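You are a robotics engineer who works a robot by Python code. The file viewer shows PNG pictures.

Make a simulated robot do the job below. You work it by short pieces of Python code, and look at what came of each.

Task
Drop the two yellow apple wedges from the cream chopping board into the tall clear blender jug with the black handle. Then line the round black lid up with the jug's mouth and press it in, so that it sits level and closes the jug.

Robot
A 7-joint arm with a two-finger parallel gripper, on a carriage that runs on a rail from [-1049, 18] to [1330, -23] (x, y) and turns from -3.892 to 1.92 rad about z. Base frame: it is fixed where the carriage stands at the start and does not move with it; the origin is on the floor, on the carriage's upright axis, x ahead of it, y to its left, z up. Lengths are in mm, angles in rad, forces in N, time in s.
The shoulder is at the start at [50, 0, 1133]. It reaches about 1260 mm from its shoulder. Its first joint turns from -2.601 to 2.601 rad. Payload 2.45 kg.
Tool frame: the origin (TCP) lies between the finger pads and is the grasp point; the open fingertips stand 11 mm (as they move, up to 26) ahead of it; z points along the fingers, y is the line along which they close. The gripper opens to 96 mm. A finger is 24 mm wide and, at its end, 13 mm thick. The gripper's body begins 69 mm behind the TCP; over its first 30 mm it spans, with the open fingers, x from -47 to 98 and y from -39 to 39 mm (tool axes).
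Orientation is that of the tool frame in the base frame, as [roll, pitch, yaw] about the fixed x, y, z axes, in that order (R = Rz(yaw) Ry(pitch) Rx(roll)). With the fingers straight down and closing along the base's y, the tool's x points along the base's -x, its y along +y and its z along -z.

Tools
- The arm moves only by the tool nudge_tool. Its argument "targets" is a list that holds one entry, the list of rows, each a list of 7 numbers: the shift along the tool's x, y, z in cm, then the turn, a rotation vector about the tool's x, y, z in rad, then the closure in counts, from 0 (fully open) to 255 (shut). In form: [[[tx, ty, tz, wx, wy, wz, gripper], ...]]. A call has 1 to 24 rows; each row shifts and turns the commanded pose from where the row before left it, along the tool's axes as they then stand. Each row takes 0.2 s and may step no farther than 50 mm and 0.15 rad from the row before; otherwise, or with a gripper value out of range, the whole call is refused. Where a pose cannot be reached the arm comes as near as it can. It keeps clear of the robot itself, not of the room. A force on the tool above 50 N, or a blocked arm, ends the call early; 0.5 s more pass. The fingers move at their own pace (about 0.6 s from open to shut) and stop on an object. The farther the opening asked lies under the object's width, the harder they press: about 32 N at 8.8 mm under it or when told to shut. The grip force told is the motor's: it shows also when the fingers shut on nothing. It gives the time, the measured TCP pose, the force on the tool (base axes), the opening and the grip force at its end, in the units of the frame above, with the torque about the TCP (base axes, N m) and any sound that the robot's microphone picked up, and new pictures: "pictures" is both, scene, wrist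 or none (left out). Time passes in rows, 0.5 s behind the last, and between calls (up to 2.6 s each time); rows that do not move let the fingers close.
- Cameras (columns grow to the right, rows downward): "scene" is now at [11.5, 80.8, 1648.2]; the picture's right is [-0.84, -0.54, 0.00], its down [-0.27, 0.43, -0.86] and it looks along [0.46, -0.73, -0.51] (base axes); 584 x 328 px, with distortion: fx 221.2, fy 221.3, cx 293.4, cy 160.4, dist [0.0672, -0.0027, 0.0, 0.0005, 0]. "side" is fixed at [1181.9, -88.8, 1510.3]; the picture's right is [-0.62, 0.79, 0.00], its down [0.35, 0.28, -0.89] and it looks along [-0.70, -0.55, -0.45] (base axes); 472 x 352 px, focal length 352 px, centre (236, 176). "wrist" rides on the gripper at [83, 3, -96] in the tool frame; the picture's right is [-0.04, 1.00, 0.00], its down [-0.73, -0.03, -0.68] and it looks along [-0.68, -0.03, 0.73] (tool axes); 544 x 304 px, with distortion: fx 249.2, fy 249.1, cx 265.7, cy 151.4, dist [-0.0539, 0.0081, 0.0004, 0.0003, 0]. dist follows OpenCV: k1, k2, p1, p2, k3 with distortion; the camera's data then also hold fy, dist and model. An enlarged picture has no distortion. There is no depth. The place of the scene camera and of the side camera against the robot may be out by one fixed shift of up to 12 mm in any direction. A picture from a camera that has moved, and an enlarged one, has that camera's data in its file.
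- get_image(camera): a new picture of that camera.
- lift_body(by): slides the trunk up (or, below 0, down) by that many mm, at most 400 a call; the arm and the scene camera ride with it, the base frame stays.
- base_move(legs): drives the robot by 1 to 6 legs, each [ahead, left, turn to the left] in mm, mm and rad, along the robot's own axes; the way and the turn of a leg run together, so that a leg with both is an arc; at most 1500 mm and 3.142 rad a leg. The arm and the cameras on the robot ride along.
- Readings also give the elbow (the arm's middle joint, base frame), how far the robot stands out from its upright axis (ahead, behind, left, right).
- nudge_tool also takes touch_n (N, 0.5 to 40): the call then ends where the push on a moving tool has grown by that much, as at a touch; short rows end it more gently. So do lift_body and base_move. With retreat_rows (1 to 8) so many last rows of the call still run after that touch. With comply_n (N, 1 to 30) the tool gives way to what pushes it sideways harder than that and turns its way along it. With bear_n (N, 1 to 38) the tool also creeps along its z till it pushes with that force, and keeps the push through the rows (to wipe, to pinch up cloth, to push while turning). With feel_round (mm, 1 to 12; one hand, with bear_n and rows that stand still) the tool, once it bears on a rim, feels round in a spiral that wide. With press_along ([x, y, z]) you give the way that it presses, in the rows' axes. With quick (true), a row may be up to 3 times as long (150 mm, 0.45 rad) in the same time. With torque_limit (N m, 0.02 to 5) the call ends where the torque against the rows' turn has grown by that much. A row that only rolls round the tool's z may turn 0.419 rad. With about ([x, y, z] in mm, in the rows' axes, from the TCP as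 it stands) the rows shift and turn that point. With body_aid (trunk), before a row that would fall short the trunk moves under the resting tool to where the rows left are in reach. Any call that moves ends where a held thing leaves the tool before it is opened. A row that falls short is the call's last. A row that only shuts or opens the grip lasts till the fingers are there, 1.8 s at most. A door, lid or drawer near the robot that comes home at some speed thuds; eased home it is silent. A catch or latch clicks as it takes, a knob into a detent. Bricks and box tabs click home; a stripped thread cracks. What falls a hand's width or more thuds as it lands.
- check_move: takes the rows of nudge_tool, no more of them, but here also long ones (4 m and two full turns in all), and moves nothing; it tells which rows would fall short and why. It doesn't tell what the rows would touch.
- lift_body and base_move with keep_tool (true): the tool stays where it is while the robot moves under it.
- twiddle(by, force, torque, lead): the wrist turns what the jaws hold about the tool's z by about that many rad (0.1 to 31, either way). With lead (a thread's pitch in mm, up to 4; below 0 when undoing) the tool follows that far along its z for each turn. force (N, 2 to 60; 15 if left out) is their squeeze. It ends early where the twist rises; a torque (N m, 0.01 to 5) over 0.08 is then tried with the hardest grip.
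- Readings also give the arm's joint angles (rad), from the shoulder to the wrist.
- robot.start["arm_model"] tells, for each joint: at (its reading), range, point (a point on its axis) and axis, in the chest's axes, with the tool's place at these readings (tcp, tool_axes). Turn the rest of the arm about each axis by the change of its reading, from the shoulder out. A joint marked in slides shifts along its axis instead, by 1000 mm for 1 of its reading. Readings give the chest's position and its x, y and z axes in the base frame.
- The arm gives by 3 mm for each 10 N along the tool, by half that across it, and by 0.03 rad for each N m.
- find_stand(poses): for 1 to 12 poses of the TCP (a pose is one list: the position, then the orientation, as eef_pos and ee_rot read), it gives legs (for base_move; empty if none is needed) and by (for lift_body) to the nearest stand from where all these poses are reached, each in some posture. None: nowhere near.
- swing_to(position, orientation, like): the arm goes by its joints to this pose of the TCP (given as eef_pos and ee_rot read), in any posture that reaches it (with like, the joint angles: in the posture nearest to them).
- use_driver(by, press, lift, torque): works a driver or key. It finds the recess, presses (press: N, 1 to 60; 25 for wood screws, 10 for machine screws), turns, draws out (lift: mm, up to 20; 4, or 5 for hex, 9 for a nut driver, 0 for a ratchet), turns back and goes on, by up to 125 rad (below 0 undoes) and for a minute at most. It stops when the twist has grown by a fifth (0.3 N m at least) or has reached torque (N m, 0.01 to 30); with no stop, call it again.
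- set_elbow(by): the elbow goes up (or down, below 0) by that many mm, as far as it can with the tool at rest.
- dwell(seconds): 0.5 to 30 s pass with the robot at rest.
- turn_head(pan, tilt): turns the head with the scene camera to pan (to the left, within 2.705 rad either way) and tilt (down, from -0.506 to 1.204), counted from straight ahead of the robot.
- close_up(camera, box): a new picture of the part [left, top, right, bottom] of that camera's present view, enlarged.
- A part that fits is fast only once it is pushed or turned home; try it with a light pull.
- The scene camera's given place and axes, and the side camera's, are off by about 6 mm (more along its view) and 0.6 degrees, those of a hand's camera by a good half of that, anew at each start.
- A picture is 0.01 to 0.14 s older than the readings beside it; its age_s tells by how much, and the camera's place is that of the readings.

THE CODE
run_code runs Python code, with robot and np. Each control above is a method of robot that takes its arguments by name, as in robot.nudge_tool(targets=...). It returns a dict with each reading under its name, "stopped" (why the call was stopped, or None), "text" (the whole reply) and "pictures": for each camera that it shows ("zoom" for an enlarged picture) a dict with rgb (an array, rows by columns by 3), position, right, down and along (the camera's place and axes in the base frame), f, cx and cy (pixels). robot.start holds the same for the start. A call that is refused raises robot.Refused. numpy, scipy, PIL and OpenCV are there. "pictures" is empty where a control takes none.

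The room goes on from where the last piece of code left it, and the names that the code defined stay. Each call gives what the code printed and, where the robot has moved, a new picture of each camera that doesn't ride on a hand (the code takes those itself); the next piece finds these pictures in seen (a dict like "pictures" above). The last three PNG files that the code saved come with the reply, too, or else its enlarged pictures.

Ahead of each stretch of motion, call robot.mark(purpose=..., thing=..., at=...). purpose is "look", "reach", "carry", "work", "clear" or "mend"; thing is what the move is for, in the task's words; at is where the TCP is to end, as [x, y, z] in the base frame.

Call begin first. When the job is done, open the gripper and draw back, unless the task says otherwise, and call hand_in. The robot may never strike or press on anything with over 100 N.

Request:
begin()

```text
The code runs in /workdir/runs/start0.
time: 0.0
eef_pos: [310.5, -462.9, 1000.5]
ee_rot: [3.141, -0.001, 3.141]
wrist_force: [0.0, -0.3, 0.6]
wrist_torque: [0.0, 0.0, 0.02]
width: 95.9
grip_force: 0.1
joint angles: [1.058, 1.726, 0.038, 0.038, 0.0, -1.726, -1.058]
elbow: [263.4, -378.2, 1202.7]
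trunk travel left (down, up): [-638.0, 72.0]
robot x, y, heading: [-0.0, 2.3, -0.001]
stands out: [1542.0, 1261.0, 244.0, 533.0]
chest position: [-0.0, 1.2, 1132.9]
chest axes: [[1.0, 0.0, 0.0], [0.0, 1.0, 0.0], [0.0, 0.0, 1.0]]
head pan, tilt: [-1.005, 0.534]
at 0 s; pictures: scene, side
```

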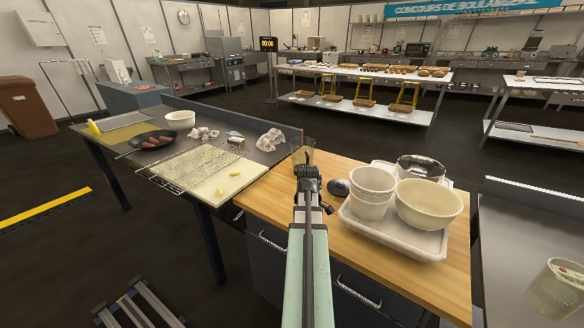

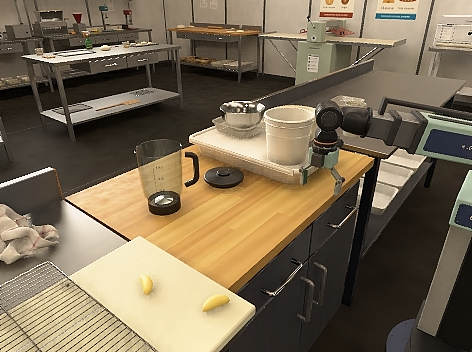

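```python
import json
for k,v in robot.start.items():
    if k not in('pictures',): print(k, v)
for k,v in robot.start['pictures'].items():
    print(k,{a:b for a,b in v.items() if a!='rgb'})
from PIL import Image
a=robot.close_up(camera='side',box=[110,110,270,230])
b=robot.close_up(camera='side',box=[110,235,270,352])
c=robot.close_up(camera='scene',box=[190,125,370,225])
for n,r in zip('abc',(a,b,c)):
    p=r['pictures']['zoom']; print({a:b for a,b in p.items() if a!='rgb'},p['rgb'].shape)
    Image.fromarray(p['rgb']).save(n+'.png')
```

```text
stopped None
text time: 0.0
eef_pos: [310.5, -462.9, 1000.5]
ee_rot: [3.141, -0.001, 3.141]
wrist_force: [0.0, -0.3, 0.6]
wrist_torque: [0.0, 0.0, 0.02]
width: 95.9
grip_force: 0.1
joint angles: [1.058, 1.726, 0.038, 0.038, 0.0, -1.726, -1.058]
elbow: [263.4, -378.2, 1202.7]
trunk travel left (down, up): [-638.0, 72.0]
robot x, y, heading: [-0.0, 2.3, -0.001]
stands out: [1542.0, 1261.0, 244.0, 533.0]
chest position: [-0.0, 1.2, 1132.9]
chest axes: [[1.0, 0.0, 0.0], [0.0, 1.0, 0.0], [0.0, 0.0, 1.0]]
head pan, tilt: [-1.005, 0.534]
time 0.0
eef_pos [310.5, -462.9, 1000.5]
ee_rot [3.141, -0.001, 3.141]
wrist_force [0.0, -0.3, 0.6]
wrist_torque [0.0, 0.0, 0.02]
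width 95.9
grip_force 0.1
joint angles [1.058, 1.726, 0.038, 0.038, 0.0, -1.726, -1.058]
elbow [263.4, -378.2, 1202.7]
trunk travel left (down, up) [-638.0, 72.0]
robot x, y, heading [-0.0, 2.3, -0.001]
stands out [1542.0, 1261.0, 244.0, 533.0]
chest position [-0.0, 1.2, 1132.9]
chest axes [[1.0, 0.0, 0.0], [0.0, 1.0, 0.0], [0.0, 0.0, 1.0]]
head pan, tilt [-1.005, 0.534]
arm_model {'at': [1.05697, 1.72648, 0.0391, 0.0391, -0.00017, -1.72631, -1.05697], 'range': [[-2.56563, 2.56563], [0.66323, 2.40855], [0.0, 0.29671], [0.0, 0.29671], [-2.86234, 2.86234], [-2.00713, 2.00713], [-3.00197, 3.00197]], 'point': [[50.0, 0.0, -130.0], [50.0, 0.0, 0.0], [234.1, -326.1, 58.8], [262.8, -377.0, 67.9], [262.8, -377.0, 67.9], [311.4, -463.0, 83.4], [311.3, -463.0, 18.4]], 'axis': [[0.0, 0.0, -1.0], [-0.8708, -0.4916, 0.0], [0.4856, -0.8603, 0.155], [0.4856, -0.8603, 0.155], [0.4856, -0.8603, 0.155], [-0.8708, -0.4916, 0.0001], [-0.0001, -0.0001, -1.0]], 'slides': [False, False, True, True, False, False, False], 'tcp': [311.3, -463.0, -133.2], 'tool_axes': [[-1.0, 0.0, 0.0001], [0.0, 1.0, -0.0001], [-0.0001, -0.0001, -1.0]]}
scene {'position': array([  11.5,   80.8, 1648.2]), 'right': array([-0.8445, -0.5356,  0.    ]), 'down': array([-0.2729,  0.4302, -0.8605]), 'along': array([ 0.4609, -0.7266, -0.5095]), 'f': 221.2, 'cx': 293.4, 'cy': 160.4, 'fy': 221.3, 'dist': array([ 0.0672, -0.0027,  0.    ,  0.0005,  0.    ]), 'model': 'radial', 'age_s': 0.044}
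wrist {'position': array([ 229.1, -459.5, 1097. ]), 'right': array([3.980e-02, 9.992e-01, 6.000e-04]), 'down': array([ 0.733 , -0.0295,  0.6795]), 'along': array([ 0.679 , -0.0267, -0.7336]), 'f': 249.2, 'cx': 265.7, 'cy': 151.4, 'fy': 249.1, 'dist': array([-0.0539,  0.0081,  0.0004,  0.0003,  0.    ]), 'model': 'radial', 'age_s': 0.028}
side {'position': array([1181.9,  -88.8, 1510.3]), 'right': array([-0.617,  0.787,  0.   ]), 'down': array([ 0.3524,  0.2763, -0.8942]), 'along': array([-0.7037, -0.5517, -0.4478]), 'f': 351.9, 'cx': 236.0, 'cy': 176.0, 'age_s': 0.071}
{'position': array([1181.9,  -88.8, 1510.3]), 'right': array([-0.617,  0.787,  0.   ]), 'down': array([ 0.3524,  0.2763, -0.8942]), 'along': array([-0.7037, -0.5517, -0.4478]), 'f': 1032.2, 'cx': 370.9, 'cy': 193.6, 'age_s': 0.071} (352, 472, 3)
{'position': array([1181.9,  -88.8, 1510.3]), 'right': array([-0.617,  0.787,  0.   ]), 'down': array([ 0.3524,  0.2763, -0.8942]), 'along': array([-0.7037, -0.5517, -0.4478]), 'f': 1038.0, 'cx': 371.7, 'cy': -167.2, 'age_s': 0.071} (352, 472, 3)
{'position': array([  11.5,   80.8, 1648.2]), 'right': array([-0.8445, -0.5356,  0.    ]), 'down': array([-0.2729,  0.4302, -0.8605]), 'along': array([ 0.4609, -0.7266, -0.5095]), 'f': 725.9, 'cx': 334.6, 'cy': 116.1, 'age_s': 0.044} (327, 584, 3)
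at 0 s; pictures: a.png, b.png, c.png
```

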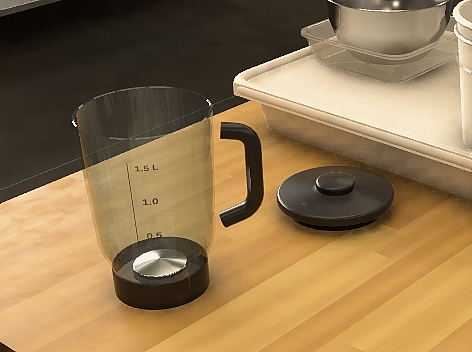

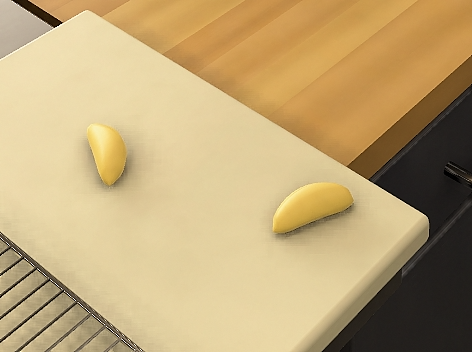

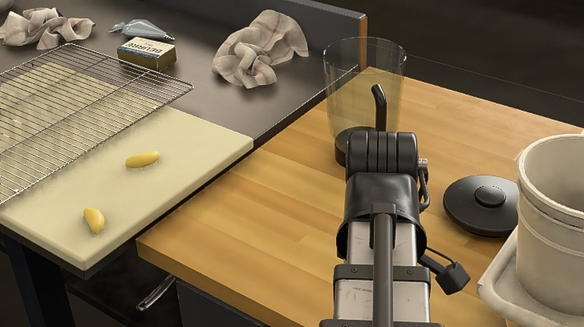

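```python
import cv2
from scipy.spatial.transform import Rotation as Ro
def ray(p,u,v):
    if p.get('dist') is not None:
        K=np.array([[p['f'],0,p['cx']],[0,p.get('fy',p['f']),p['cy']],[0,0,1]])
        x,y=cv2.undistortPoints(np.array([[[u,v]]],float),K,np.array(p['dist'],float))[0,0]
    else:
        x=(u-p['cx'])/p['f'];y=(v-p['cy'])/p['f']
    d=p['along']+x*p['right']+y*p['down']
    return np.array(p['position'],float),d/np.linalg.norm(d)
def proj(p,X):
    X=np.atleast_2d(X)-p['position']
    c=np.stack([X@p['right'],X@p['down'],X@p['along']],1)
    x=c[:,0]/c[:,2];y=c[:,1]/c[:,2]
    if p.get('dist') is not None:
        k1,k2,p1,p2,k3=p['dist'];r2=x*x+y*y;s=1+k1*r2+k2*r2**2+k3*r2**3
        x,y=x*s+2*p1*x*y+p2*(r2+2*x*x),y*s+p1*(r2+2*y*y)+2*p2*x*y
    return np.stack([p['cx']+p['f']*x,p['cy']+p.get('fy',p['f'])*y],1)
def tri(*rs):
    A=np.zeros((3,3));b=np.zeros(3)
    for o,d in rs:
        M=np.eye(3)-np.outer(d,d);A+=M;b+=M@o
    X=np.linalg.solve(A,b)
    return X,[round(float(np.linalg.norm(np.cross(X-o,d))),1) for o,d in rs]
def onz(p,u,v,z):
    o,d=ray(p,u,v);return o+d*(z-o[2])/d[2]
def zoom(cam,box,name=None,s=2):
    p=robot.close_up(camera=cam,box=box)['pictures']['zoom']
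    if name: save(p,name,s)
    return p
def save(p,name,s=2):
    im=Image.fromarray(p['rgb']);im.resize((im.width*s,im.height*s),Image.LANCZOS).save(name+'.png')
np.set_printoptions(precision=1,suppress=True)
A,B,C=[r['pictures']['zoom'] for r in (a,b,c)]
print('w1',tri(ray(B,107,153),ray(C,142,159)))
print('w2',tri(ray(B,312,205),ray(C,93,219)))
print('board corner',tri(ray(B,87,10),ray(C,252,139)))
print('board corner',tri(ray(B,428,218),ray(C,83,263)))
print('lid knob',tri(ray(A,335,181),ray(C,490,194)))
print('jug mouth',tri(ray(A,143,113),ray(C,365,53)))
Z1=zoom('side',[125,130,215,220],'a')
Z2=zoom('side',[195,155,255,200],'b')
Z3=zoom('scene',[275,130,360,205],'c')
```

```text
w1 (array([ 841.5, -610.2,  950.3]), [3.8, 3.8])
w2 (array([ 786.4, -454.1,  951.1]), [2.5, 2.5])
board corner (array([ 731.6, -774.1,  941.9]), [2.1, 2.1])
board corner (array([ 736.2, -388.8,  938.1]), [1.5, 1.5])
lid knob (array([ 301.3, -836.9,  951.3]), [1.8, 1.8])
jug mouth (array([ 557.8, -874.1, 1116.6]), [3.3, 3.3])
at 0 s; pictures: a.png, b.png, c.png
```

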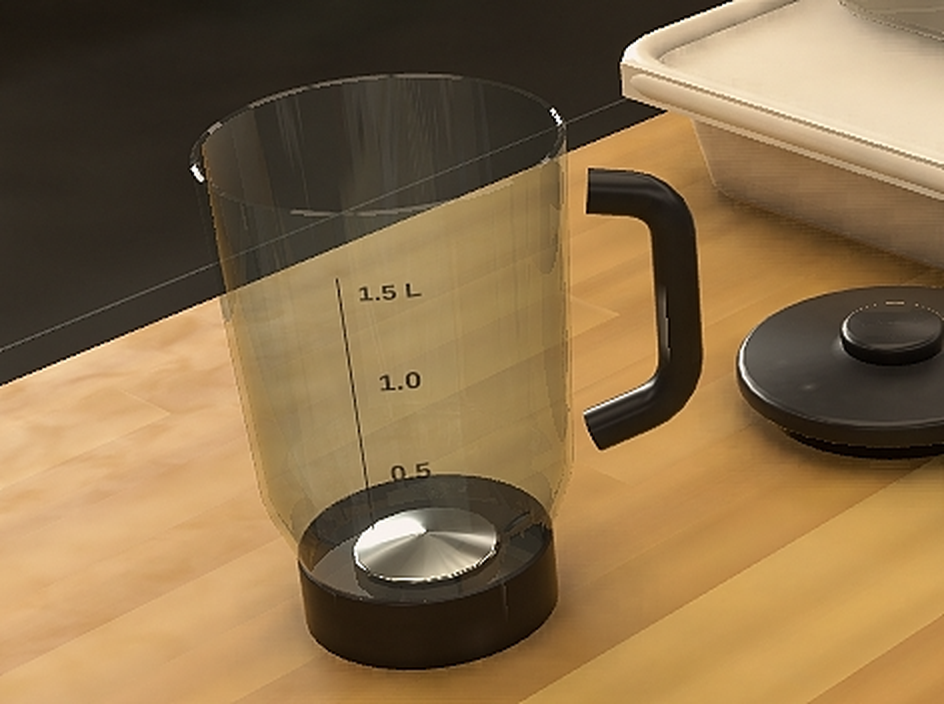

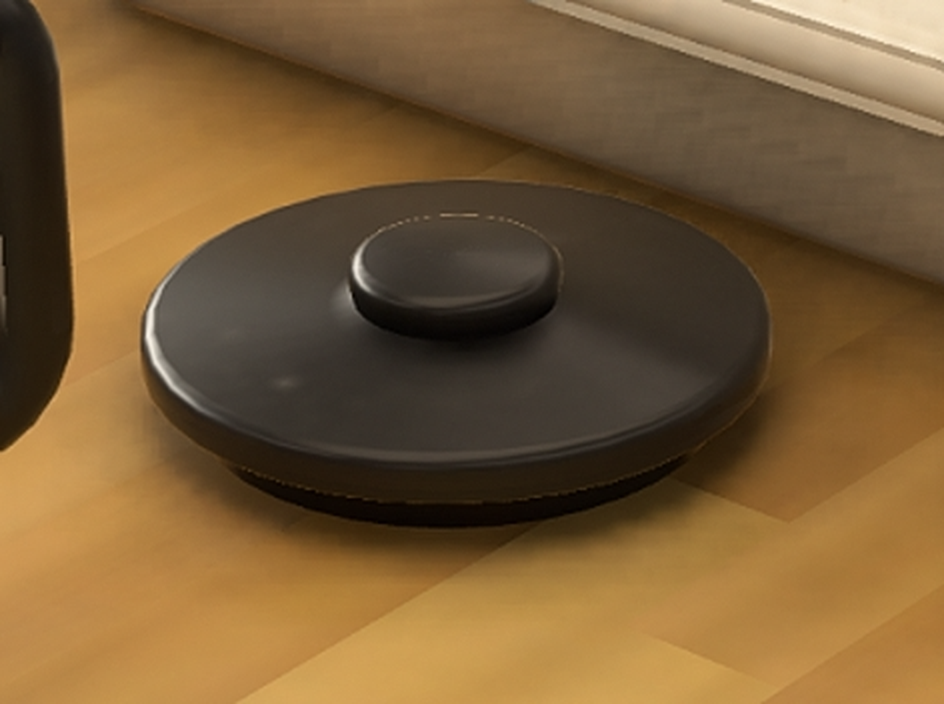

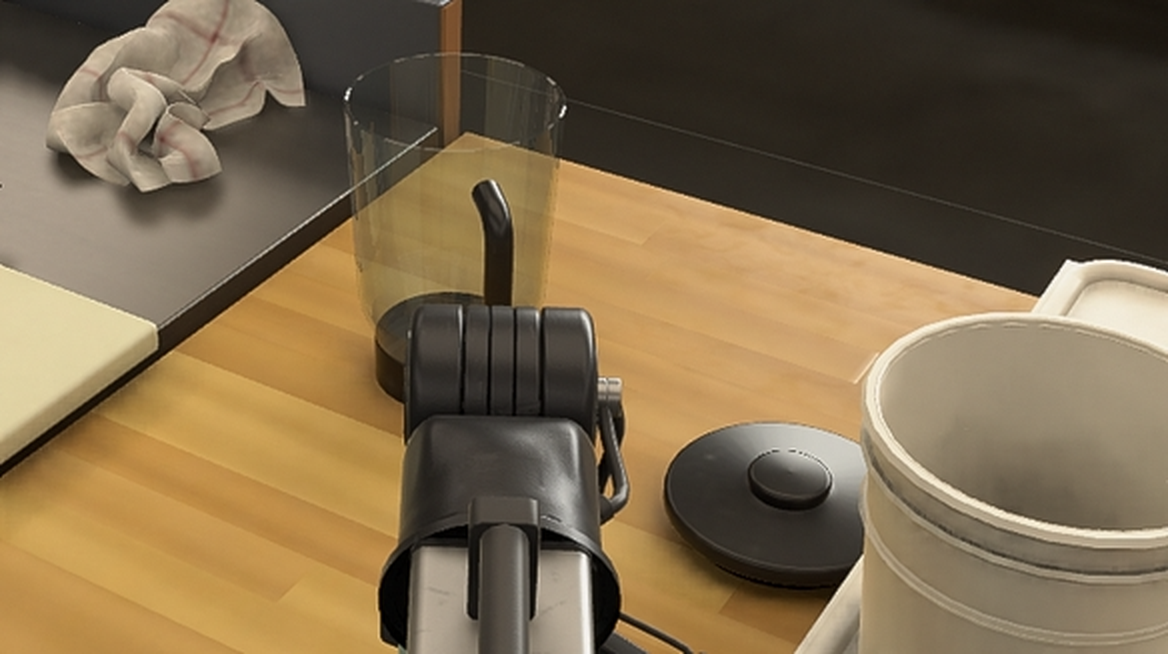

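```python
W0=robot.get_image(camera='wrist')['pictures']['wrist'];save(W0,'a')
Z4=zoom('side',[280,85,400,205],'b')
S0=robot.get_image(camera='scene')['pictures']['scene'];save(S0,'c')
```

```text
at 0 s; pictures: a.png, b.png, c.png
```

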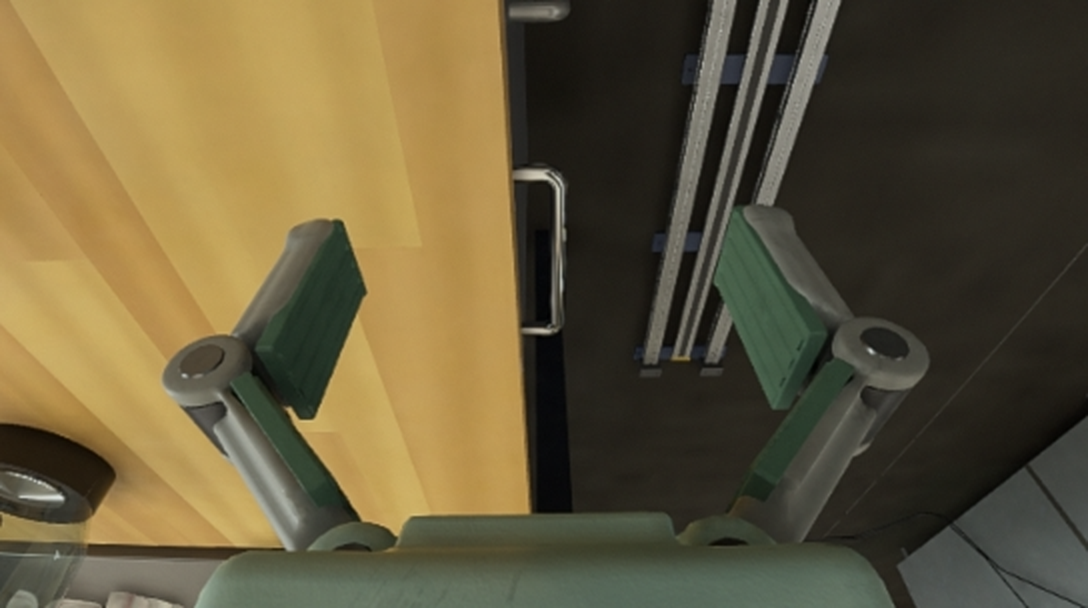

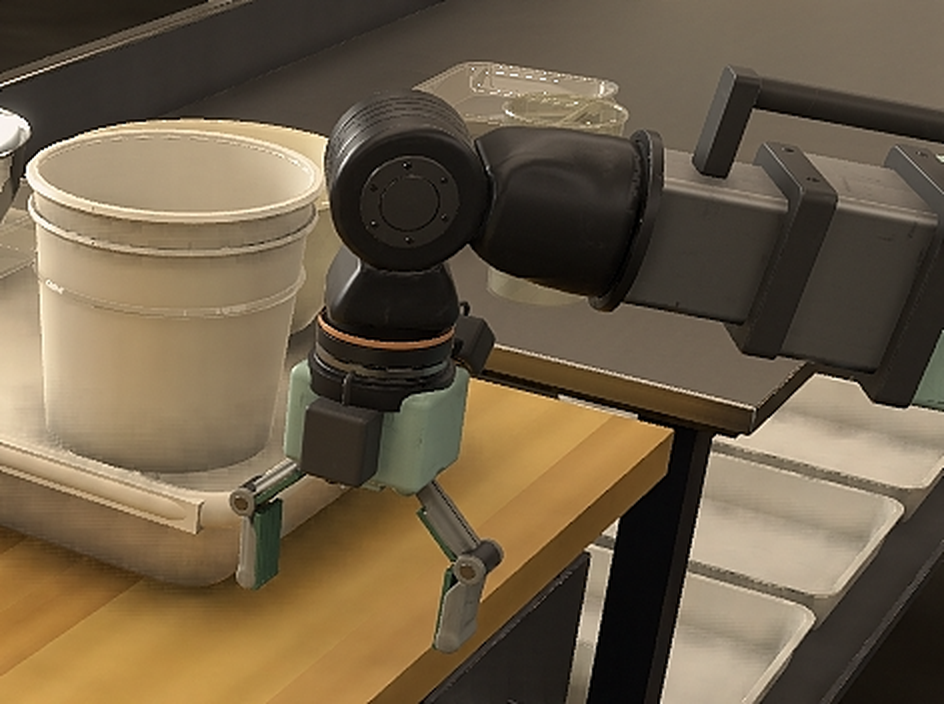

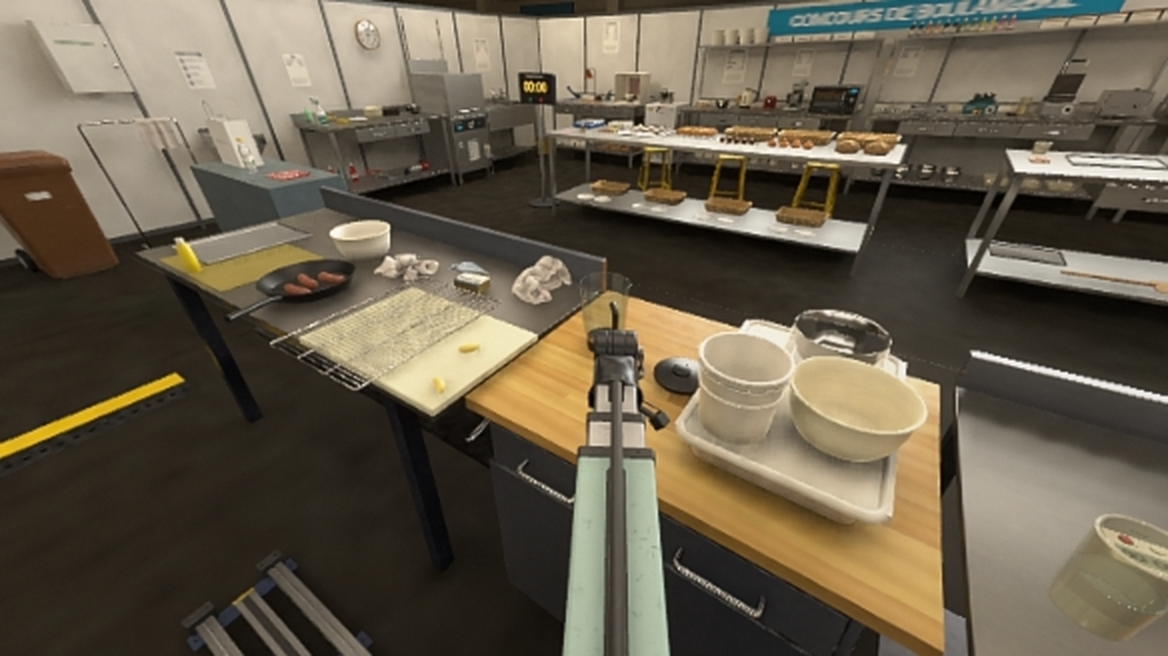

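```python
print(2*proj(Z4,[[310.5,-462.9-54,989.5],[310.5,-462.9+54,989.5],[311,-463,1216.6]]))
P1=zoom('side',[125,265,175,302],None);P2=zoom('side',[190,283,240,320],None)
Q1=zoom('scene',[205,165,255,200],None)
im=Image.new('RGB',(944,352));im.paste(Image.fromarray(P1['rgb']),(0,0));im.paste(Image.fromarray(P2['rgb']),(472,0));im.save('a.png')
save(Q1,'b');print(P1['rgb'].shape,P2['rgb'].shape,Q1['rgb'].shape)
```

```text
[[244.6 610.7]
 [438.4 675.4]
 [389.1 213.2]]
(352, 472, 3) (352, 472, 3) (327, 584, 3)
at 0 s; pictures: a.png, b.png
```

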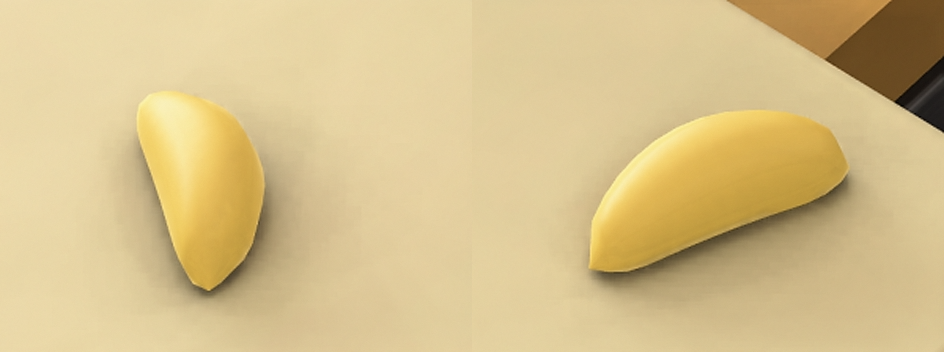

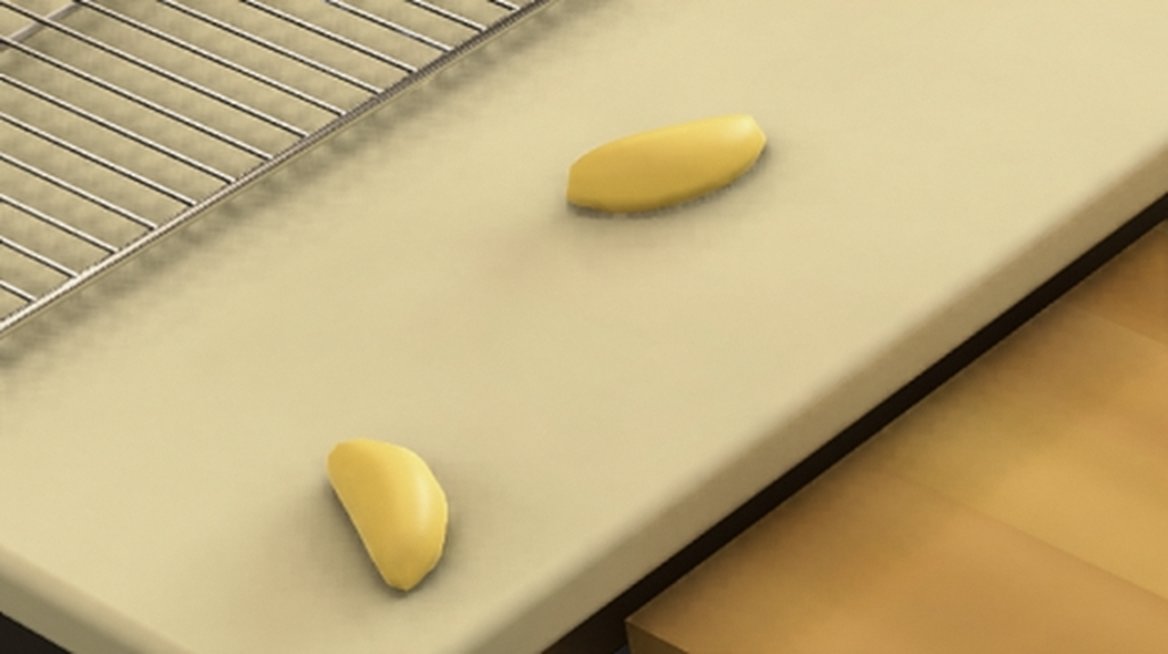

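```python
def corr(p,dr=-7,dd=14):
    q=dict(p);q['position']=p['position']+dr*p['right']+dd*p['down'];return q
for f in (lambda p:p,corr):
    e=[tri(ray(f(P1),207,289),ray(Q1,568/2,200/2)),tri(ray(f(P1),150,105),ray(Q1,765/2,140/2)),
       tri(ray(f(P2),590-472,268),ray(Q1,335/2,455/2)),tri(ray(f(P2),848-472,168),ray(Q1,403/2,589/2))]
    for x in e:print(x)
    for i in(0,2):
        d=e[i][0]-e[i+1][0];print((e[i][0]+e[i+1][0])/2,np.linalg.norm(d),np.degrees(np.arctan2(d[1],d[0])))
    print('board corner',tri(ray(f(B),87,10),ray(C,252,139)),tri(ray(f(B),428,218),ray(C,83,263)))
    print('lid knob',tri(ray(f(Z2),456/2,260/2),ray(Z3,790/2,475/2)))
    print('jug mouth',tri(ray(f(Z1),379/2,144/2),ray(Z3,456/2,101/2)))
print(robot.find_stand(poses=[[786,-454,940,3.141,0,3.141],[841,-610,940,3.141,0,3.141],[558,-874,1200,3.141,0,3.141],[301,-837,940,3.141,0,3.141]])['text'])
```

```text
(array([ 858.4, -587.5,  944. ]), [2.6, 2.6])
(array([ 830.1, -642.1,  946.1]), [1.4, 1.4])
(array([ 817.7, -463.4,  946.8]), [3.4, 3.4])
(array([ 761. , -437. ,  945.3]), [2.2, 2.2])
[ 844.2 -614.8  945. ] 61.568483705831994 62.66854915758224
[ 789.4 -450.2  946. ] 62.501873034906524 -24.986412942586433
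board corner (array([ 731.6, -774.1,  941.9]), [2.1, 2.1]) (array([ 736.2, -388.8,  938.1]), [1.5, 1.5])
lid knob (array([ 300.4, -836.4,  951.1]), [1.3, 1.3])
jug mouth (array([ 557.4, -874.6, 1115.3]), [1.8, 1.8])
(array([ 867.5, -591.8,  934.1]), [6.3, 6.3])
(array([ 838.9, -647.1,  935.8]), [5.3, 5.3])
(array([ 827.2, -467.1,  936.8]), [6.6, 6.6])
(array([ 770.5, -440.9,  934.9]), [5.3, 5.3])
[ 853.2 -619.5  934.9] 62.215271414262936 62.65219110441794
[ 798.8 -454.   935.9] 62.56442493689201 -24.839523469151285
board corner (array([ 739.4, -780.6,  930.9]), [6.5, 6.5]) (array([ 745.7, -392.5,  927.6]), [4.3, 4.3])
lid knob (array([ 304.1, -845.5,  938.6]), [5.8, 5.8])
jug mouth (array([ 563.4, -883. , 1104.9]), [6.8, 6.8])
legs: [[224.9, -3.9, 0.0]]
by: 0.0
at 0 s; pictures: scene, side
```

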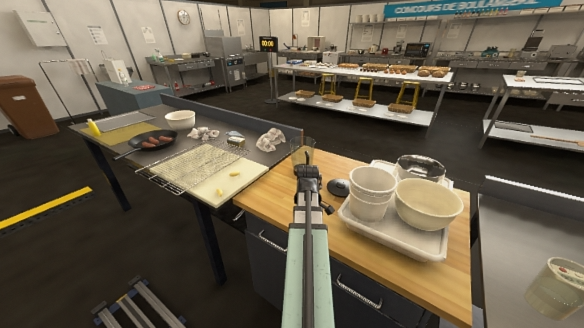

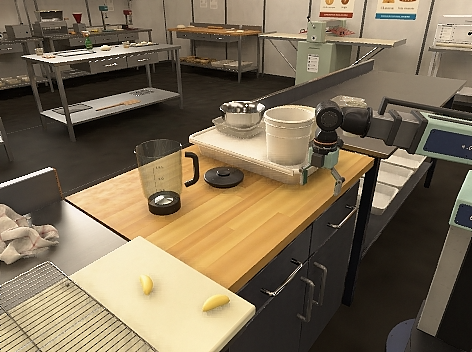

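```python
def show(r):
    print({k:r[k] for k in ('time','stopped','eef_pos','ee_rot','wrist_force','wrist_torque','width','grip_force','joint angles') if k in r})
robot.mark(purpose='reach',thing='near yellow apple wedge',at=[795,-452,958])
last=robot.base_move(legs=[[330,-5.7,0]]);print(last['text'])
C2=zoom('scene',[235,130,435,242],'a')
```

```text
time: 2.4
eef_pos: [633.4, -470.9, 1000.0]
ee_rot: [-3.141, 0.001, 3.136]
wrist_force: [-0.8, -0.3, -0.2]
wrist_torque: [0.02, -0.01, 0.01]
width: 95.9
grip_force: 0.1
joint angles: [1.058, 1.726, 0.038, 0.038, 0.0, -1.726, -1.058]
elbow: [584.1, -384.7, 1197.7]
trunk travel left (down, up): [-638.0, 72.0]
robot x, y, heading: [326.4, -4.8, -0.009]
stands out: [1218.0, 1585.0, 244.0, 533.0]
chest position: [325.3, -5.8, 1133.6]
chest axes: [[1.0, -0.0044, -0.0002], [0.0044, 1.0, 0.0], [0.0002, 0.0, 1.0]]
head pan, tilt: [-1.005, 0.534]
at 2 s; pictures: scene, side, a.png
```

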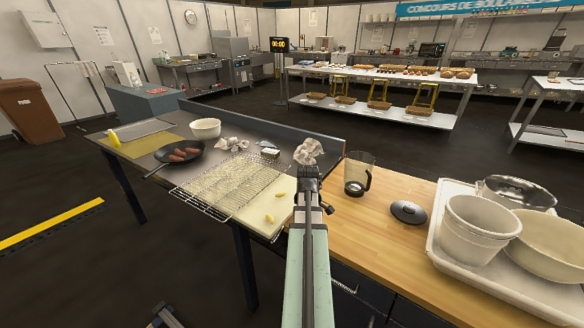

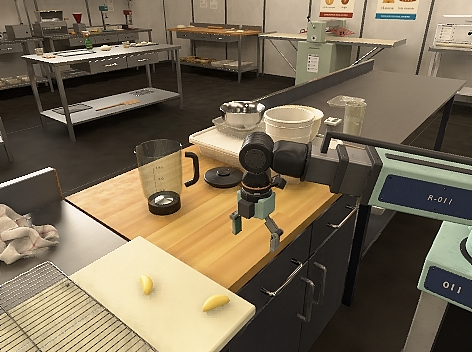

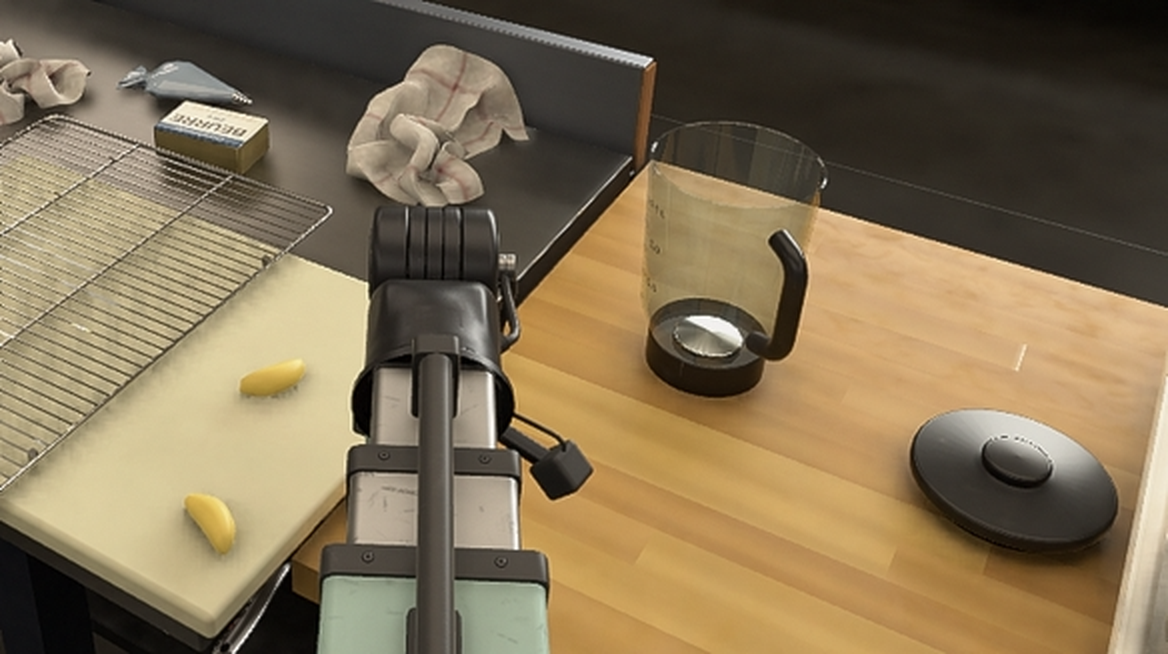

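```python
W1=robot.get_image(camera='wrist')['pictures']['wrist'];save(W1,'a')
Z5=zoom('side',[205,170,315,260],'b')
pose1=(np.array(last['eef_pos']),Ro.from_euler('xyz',last['ee_rot']))
print(2*proj(Z5,[pose1[0]+pose1[1].apply([0,s*54,11]) for s in(-1,1)]))
J2=zoom('scene',[330,145,390,200],'c')
L2=zoom('scene',[380,195,436,230])
Q2=zoom('scene',[250,185,300,230])
```

```text
[[269.4 534.1]
 [559.4 674.2]]
at 2 s; pictures: a.png, b.png, c.png
```

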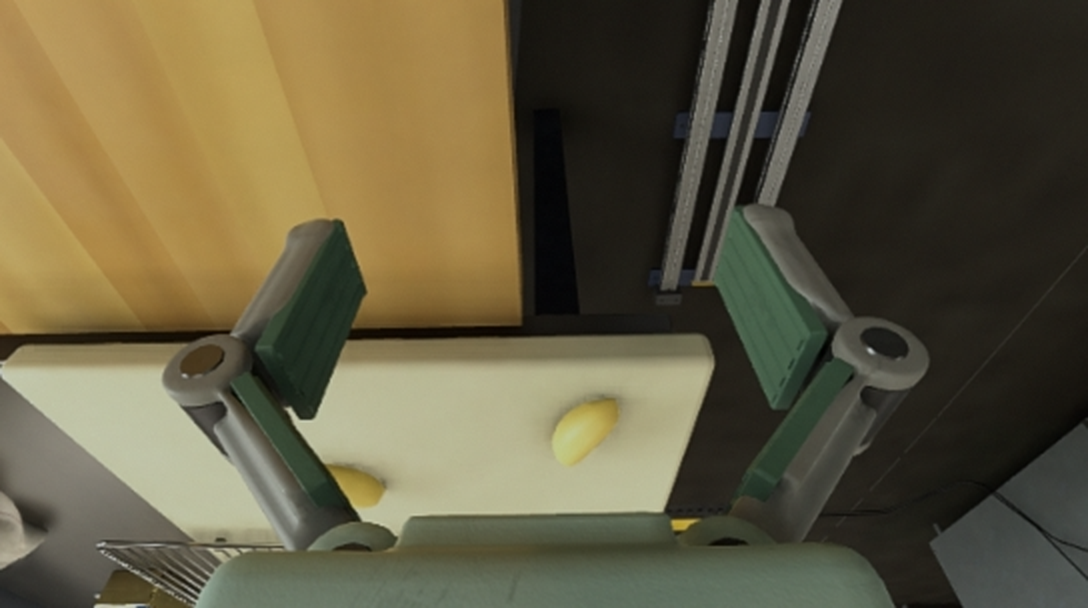

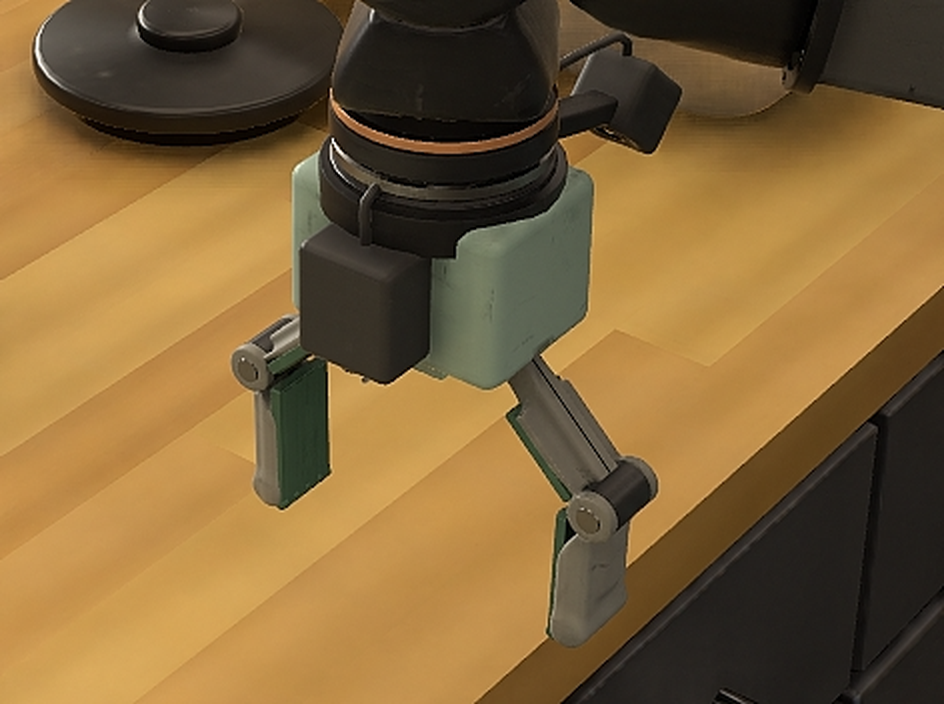

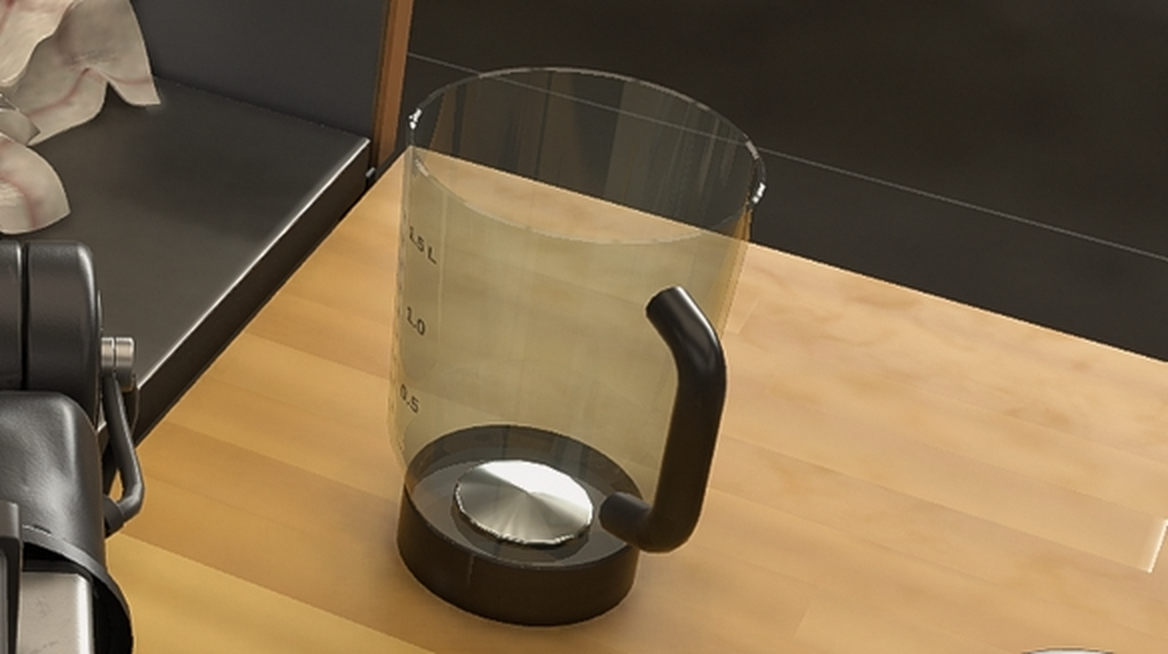

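```python
from scipy.optimize import least_squares
def pose_of(r):return (np.array(r['eef_pos'],float),Ro.from_euler('xyz',r['ee_rot']))
pose0=pose_of(robot.start)
def adj(p,v):
    M=np.stack([p['right'],p['down'],p['along']],1);q=dict(p)
    q['position']=p['position']+M@v[:3];N=M@Ro.from_rotvec(v[3:]/1000).as_matrix()
    q['right'],q['down'],q['along']=N.T;return q
h=lambda u,v:((u+.5)/2-.5,(v+.5)/2-.5)
T=lambda ps,x:ps[0]+ps[1].apply(x)
known=[('side',Z5,h(283,509),pose1,(-1,-1)),('side',Z5,h(331,474),pose1,(1,-1)),('side',Z5,h(548,637),pose1,(-1,1)),
('side',Z4,h(257,590),pose0,(-1,-1)),('side',Z4,h(277,575),pose0,(1,-1)),('side',Z4,h(434,645),pose0,(-1,1)),
('wrist',W1,h(341,220),pose1,(1,-1)),('wrist',W1,h(367,291),pose1,(-1,-1)),('wrist',W1,h(735,208),pose1,(1,1)),('wrist',W1,h(714,281),pose1,(-1,1))]
obs={'w2a':[('side',P2,(118,268)),('scene',Q1,h(333,457)),('scene',C2,h(186,499)),('wrist',W1,h(566,463))],
'w2b':[('side',P2,(376,168)),('scene',Q1,h(403,589)),('scene',C2,h(222,554)),('wrist',W1,h(617,400))],
'w1a':[('side',P1,(207,289)),('scene',Q1,h(568,202)),('scene',C2,h(241,391)),('wrist',W1,h(385,487))],
'w1b':[('side',P1,(148,108)),('scene',Q1,h(765,140)),('scene',C2,h(304,370))],
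'cc':[('scene',Q1,h(626,620)),('scene',C2,h(293,562)),('wrist',W1,h(522,325))],
'knob':[('side',Z2,h(456,262)),('scene',Z3,h(790,475)),('scene',C2,h(1019,458))],
'mouth':[('side',Z1,h(379,144)),('scene',Z3,h(456,101)),('scene',J2,h(587,155))],
'cone':[('side',Z1,h(425,537)),('scene',J2,h(524,496))],
}
cams=['side','scene','wrist']
def BA():
    global cal,pts
    names=list(obs)
    X0=[tri(*[ray(p,*uv) for c,p,uv in obs[n]])[0] for n in names]
    def res(x):
        cv={c:x[6*i:6*i+6] for i,c in enumerate(cams)};out=[]
        def e(c,p,uv,X,s):
            o,d=ray(adj(p,cv[c]),*uv);return np.cross(X-o,d)/s
        for c,p,uv,ps,s in known: out+=list(e(c,p,uv,T(ps,[s[0]*x[18],s[1]*48,x[19]]),.5 if c=='wrist' else 1))
        for i,n in enumerate(names):
            for c,p,uv in obs[n]: out+=list(e(c,p,uv,x[20+3*i:23+3*i],1.2))
        for c in cams: out+=list(cv[c]/(np.array([2,2,3,5,5,5]) if c=='wrist' else np.array([7,7,8,8,8,8])))
        out+=[(x[18]-11)/1,(x[19]-11)/.7]
        return np.array(out)
    s=least_squares(res,np.r_[np.zeros(18),11,11,np.ravel(X0)])
    cal={c:s.x[6*i:6*i+6] for i,c in enumerate(cams)};pts={n:s.x[20+3*i:23+3*i] for i,n in enumerate(names)}
    sd=np.sqrt(np.diag(np.linalg.inv(s.jac.T@s.jac)))
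    print(cal,s.x[18:20],s.cost)
    for i,n in enumerate(names):print(n,pts[n],sd[20+3*i:23+3*i])
BA()
```

```text
{'side': array([-6.2, 12.4,  1.5, -3.3, -0.3,  3.6]), 'scene': array([-2.7,  1.6,  8.2, -7.2, -7.9,  4.2]), 'wrist': array([-2.2,  0.3,  5.7, -2. , -3.9, -0.3])} [11.6 10.6] 19.047294335619096
w2a [ 830.4 -460.1  937.7] [1.3 1.1 1.5]
w2b [ 774.5 -433.8  935.2] [1.3 1.  1.4]
w1a [ 870.4 -583.5  933.8] [1.5 1.3 1.6]
w1b [ 842.7 -637.4  934.8] [1.5 1.7 1.9]
cc [ 749.8 -482.7  899.4] [2.2 1.3 2.5]
knob [ 313.  -834.3  937.1] [2.  2.2 2.3]
mouth [ 568.9 -871.2 1102.4] [1.7 2.1 2.2]
cone [ 569.9 -868.5  930.7] [2.  2.9 2.7]
at 2 s; pictures: none, as the robot has not moved
```

```python
def down(yaw):return Ro.from_euler('xyz',[np.pi,0,np.radians(yaw)])
def cnt(w):return float(np.clip(255*(1-w/96),0,255))
def plan(way,R1,g,step=40,rstep=.13,start=None,n=None,ease=True):
    """rows along a smooth (Bezier) path; way = control points + end"""
    p0,R0=start or pose_of(last)
    cp=np.array([p0]+list(way),float)
    t=np.linspace(0,1,400)[:,None,None];q=cp[None]*np.ones_like(t)
    while q.shape[1]>1:q=q[:,:-1]*(1-t)+q[:,1:]*t
    q=q[:,0];s=np.r_[0,np.cumsum(np.linalg.norm(np.diff(q,axis=0),axis=1))]
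    rv=(R0.inv()*R1).as_rotvec()
    need=max(s[-1]/step,np.linalg.norm(rv)/rstep,1e-6)
    m=n or 1
    while True:
        w=np.ones(m)
        if ease and m>=3:w[0]=.55;w[-1]=.4
        if ease and m>=6:w[-2]=.75
        if n or w.sum()>=need:break
        m+=1
    f=np.cumsum(w)/w.sum();rows=[];pp,Rp=p0,R0;global path;path=[]
    for i,a in enumerate(f):
        p=np.array([np.interp(a*s[-1],s,q[:,k]) for k in range(3)]);R=R0*Ro.from_rotvec(rv*a)
        gg=g(a) if callable(g) else g
        rows.append([*map(float,Rp.inv().apply(p-pp)/10),*map(float,(Rp.inv()*R).as_rotvec()),float(gg)]);pp,Rp=p,R;path.append(p)
    return rows
def run(rows,**k):
    global last
    last=robot.nudge_tool(targets=[rows],**k);print(last['text'].split('elbow')[0].replace('\n',' | '),'\nSTOP:',last['stopped'],'\n',last['text'].split('head pan')[-1]);return last
def wpic(name=None):
    p=robot.get_image(camera='wrist')['pictures']['wrist']
    if name:save(p,name)
    return p
rows=plan([[720,-460,1025],[801,-450,1005]],down(155),cnt(58))
print(np.array(path));print(robot.check_move(targets=[rows])['text'])
run(rows)
W2=wpic('a');pose2=pose_of(last)
Z6=zoom('side',[160,220,280,320],'b')
```

```text
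[[ 652.6 -468.5 1005. ]
 [ 688.1 -464.  1011.4]
 [ 724.1 -459.5 1013.9]
 [ 760.1 -455.1 1012.2]
 [ 786.9 -451.7 1008.1]
 [ 801.  -450.  1005. ]]
every row is in reach
time: 4.0 | eef_pos: [800.6, -447.9, 1005.9] | ee_rot: [-3.14, -0.005, 2.707] | wrist_force: [0.3, 0.2, 0.6] | wrist_torque: [-0.03, -0.02, 0.01] | width: 58.1 | grip_force: 0.1 | joint angles: [0.799, 1.712, 0.08, 0.08, -0.003, -1.717, -0.37] |  
STOP: None 
 , tilt: [-1.005, 0.534]
at 4 s; pictures: scene, side, a.png, b.png
```

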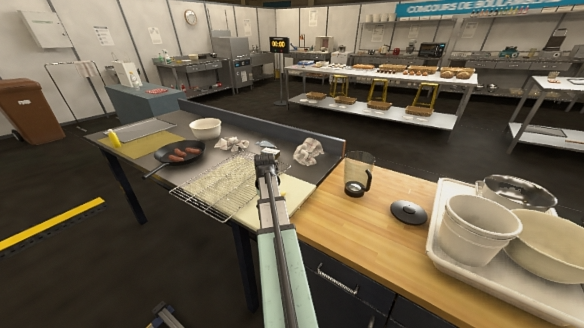

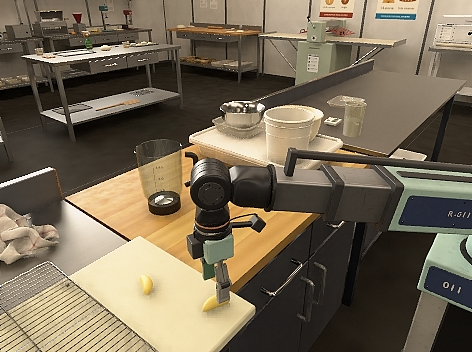

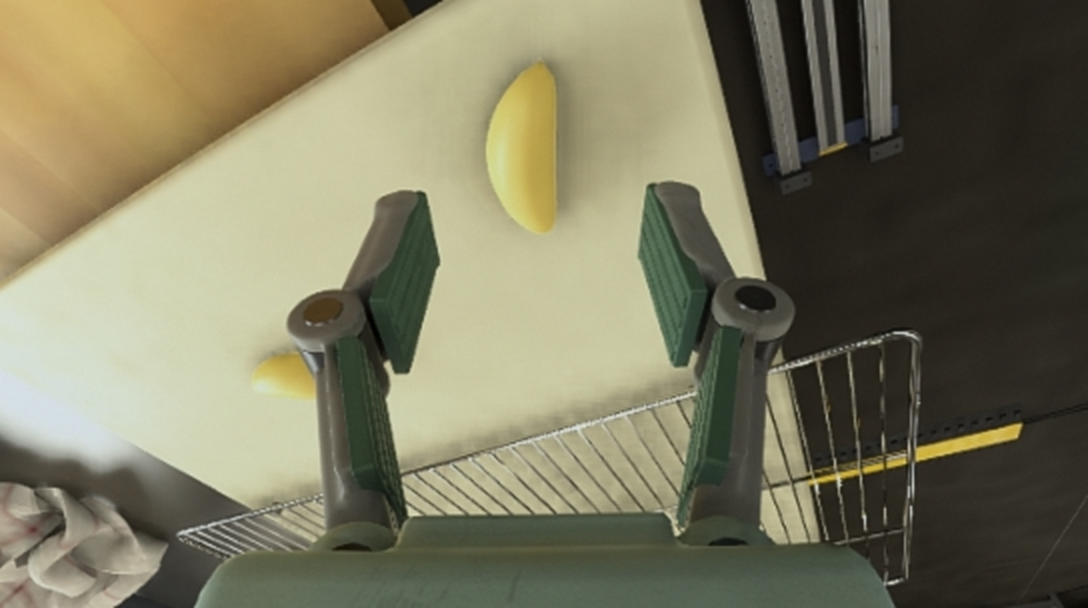

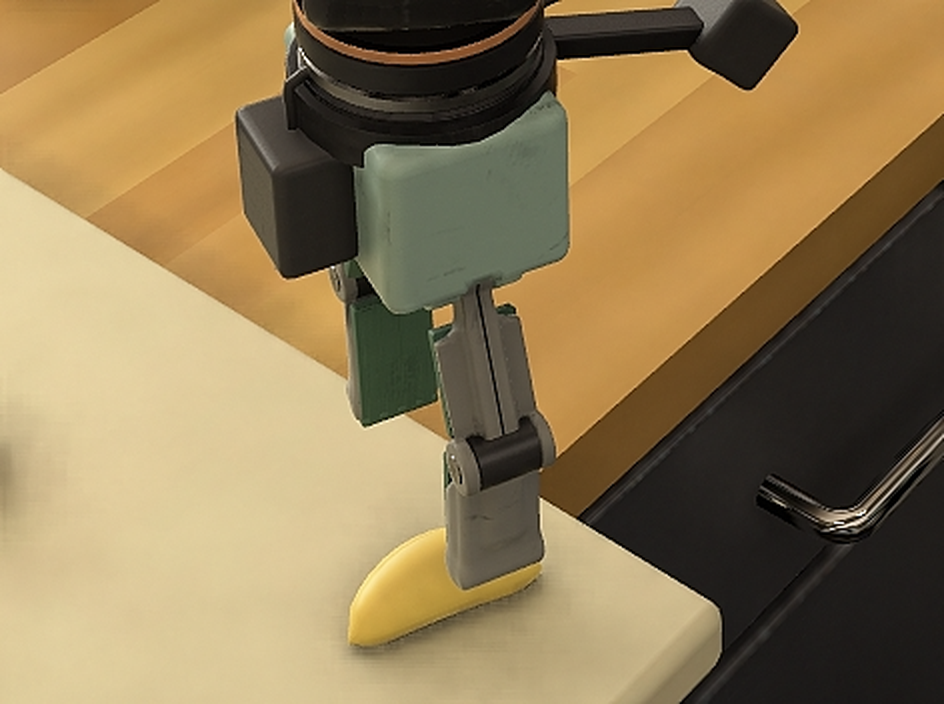

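```python
obs['w2a'].append(('wrist',W2,h(545,233)));obs['w2b'].append(('wrist',W2,h(542,60)));obs['w1b'].append(('wrist',W2,h(251,380)))
BA()
cw=lambda p:adj(p,cal['wrist']);cs=lambda p:adj(p,cal['side']);cc=lambda p:adj(p,cal['scene'])
tool=lambda ps,X:ps[1].inv().apply(X-ps[0])
for a_,b_ in (((424,192),(437,401)),((440,262),(364,427))):
    X,e=tri(ray(cw(W2),*h(*a_)),ray(cs(Z6),*h(*b_)));print('pad',tool(pose2,X),e)
for uv,z in (((486,155),938),((557,155),932),((556,90),932),((556,215),932)):
    print(tool(pose2,onz(cw(W2),*h(*uv),z)))
# board's edge toward the counter: silhouette from side, and from wrist
for z in (920,925,930,935):
    print(z,onz(cs(Z6),*h(600,528),z),onz(cs(Z6),*h(0,169),z),'|',onz(cw(W2),*h(400,26),z),onz(cw(W2),*h(100,219),z),'|',onz(cw(W1),*h(600,360),z),onz(cw(W1),*h(400,364),z))
for z in (895,900,905,910):print(z,onz(cw(W1),*h(600,336),z))
```

```text
{'side': array([-5.2, 13.2,  1.9, -2.1, -1. ,  5.9]), 'scene': array([-2.3,  2.5,  7.7, -5.8, -7.7,  3.7]), 'wrist': array([-2.2,  0.3,  5.9, -1.4, -3.6,  1.7])} [11.6 10.6] 21.195327481406274
w2a [ 830.  -460.7  937.9] [1.  0.9 1.4]
w2b [ 773.9 -434.1  935.4] [0.9 0.8 1.4]
w1a [ 869.9 -583.9  934.1] [1.3 1.2 1.6]
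w1b [ 842.2 -637.9  936.1] [1.1 1.6 1.7]
cc [ 748.9 -482.7  900.3] [2.  1.3 2.4]
knob [ 312.5 -834.6  937.9] [1.8 2.2 2.3]
mouth [ 568.3 -871.1 1103.5] [1.5 2.1 2.1]
cone [ 569.3 -868.8  931.7] [1.7 2.9 2.6]
pad [ 11.9 -31.4  24.5] [0.0, 0.0]
pad [-11.5 -30.9  24.1] [0.1, 0.1]
[  0.6 -19.   67.9]
[-3.4  5.6 73.9]
[19.6  5.5 74. ]
[-28.6   5.   73.8]
920 [ 738.7 -440.   920. ] [ 734.4 -728.1  920. ] | [ 746.4 -472.2  920. ] [ 744.5 -635.4  920. ] | [ 758.1 -442.   920. ] [ 756.8 -548.7  920. ]
925 [ 742.6 -436.9  925. ] [ 738.3 -722.6  925. ] | [ 746.  -470.6  925. ] [ 744.1 -629.2  925. ] | [ 752.2 -442.7  925. ] [ 751.  -546.4  925. ]
930 [ 746.5 -433.9  930. ] [ 742.3 -717.   930. ] | [ 745.5 -469.   930. ] [ 743.7 -623.   930. ] | [ 746.4 -443.5  930. ] [ 745.2 -544.1  930. ]
935 [ 750.4 -430.9  935. ] [ 746.2 -711.5  935. ] | [ 745.1 -467.4  935. ] [ 743.3 -616.8  935. ] | [ 740.5 -444.3  935. ] [ 739.4 -541.8  935. ]
895 [ 766.2 -439.1  895. ]
900 [ 760.8 -439.9  900. ]
905 [ 755.5 -440.6  905. ]
910 [ 750.2 -441.4  910. ]
at 4 s; pictures: none, as the robot has not moved
```

```python
g2=T(pose2,[0,-6.7,0]);g2[2]=959;print(g2)
robot.mark(purpose='reach',thing='near yellow apple wedge',at=g2.tolist())
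rows=plan([[g2[0],g2[1],985],g2],down(155),cnt(46),step=18)
Z=lambda g:[0,0,0,0,0,0,float(g)]
run(rows+[Z(cnt(46)),Z(cnt(18))])
W3=wpic('a');Z7=zoom('side',[175,260,255,325],'b')
```

```text
[ 797.8 -454.   959. ]
time: 5.9 | eef_pos: [799.3, -456.0, 959.9] | ee_rot: [3.141, 0.007, 2.708] | wrist_force: [-0.7, 0.0, 6.7] | mean force: [-0.24, 0.16, 4.2] | wrist_torque: [-0.02, 0.06, -0.01] | width: 23.6 | grip_force: 14.1 | joint angles: [0.81, 1.641, 0.079, 0.079, 0.002, -1.635, -0.38] |  
STOP: None 
 , tilt: [-1.005, 0.534]
at 6 s; pictures: scene, side, a.png, b.png
```

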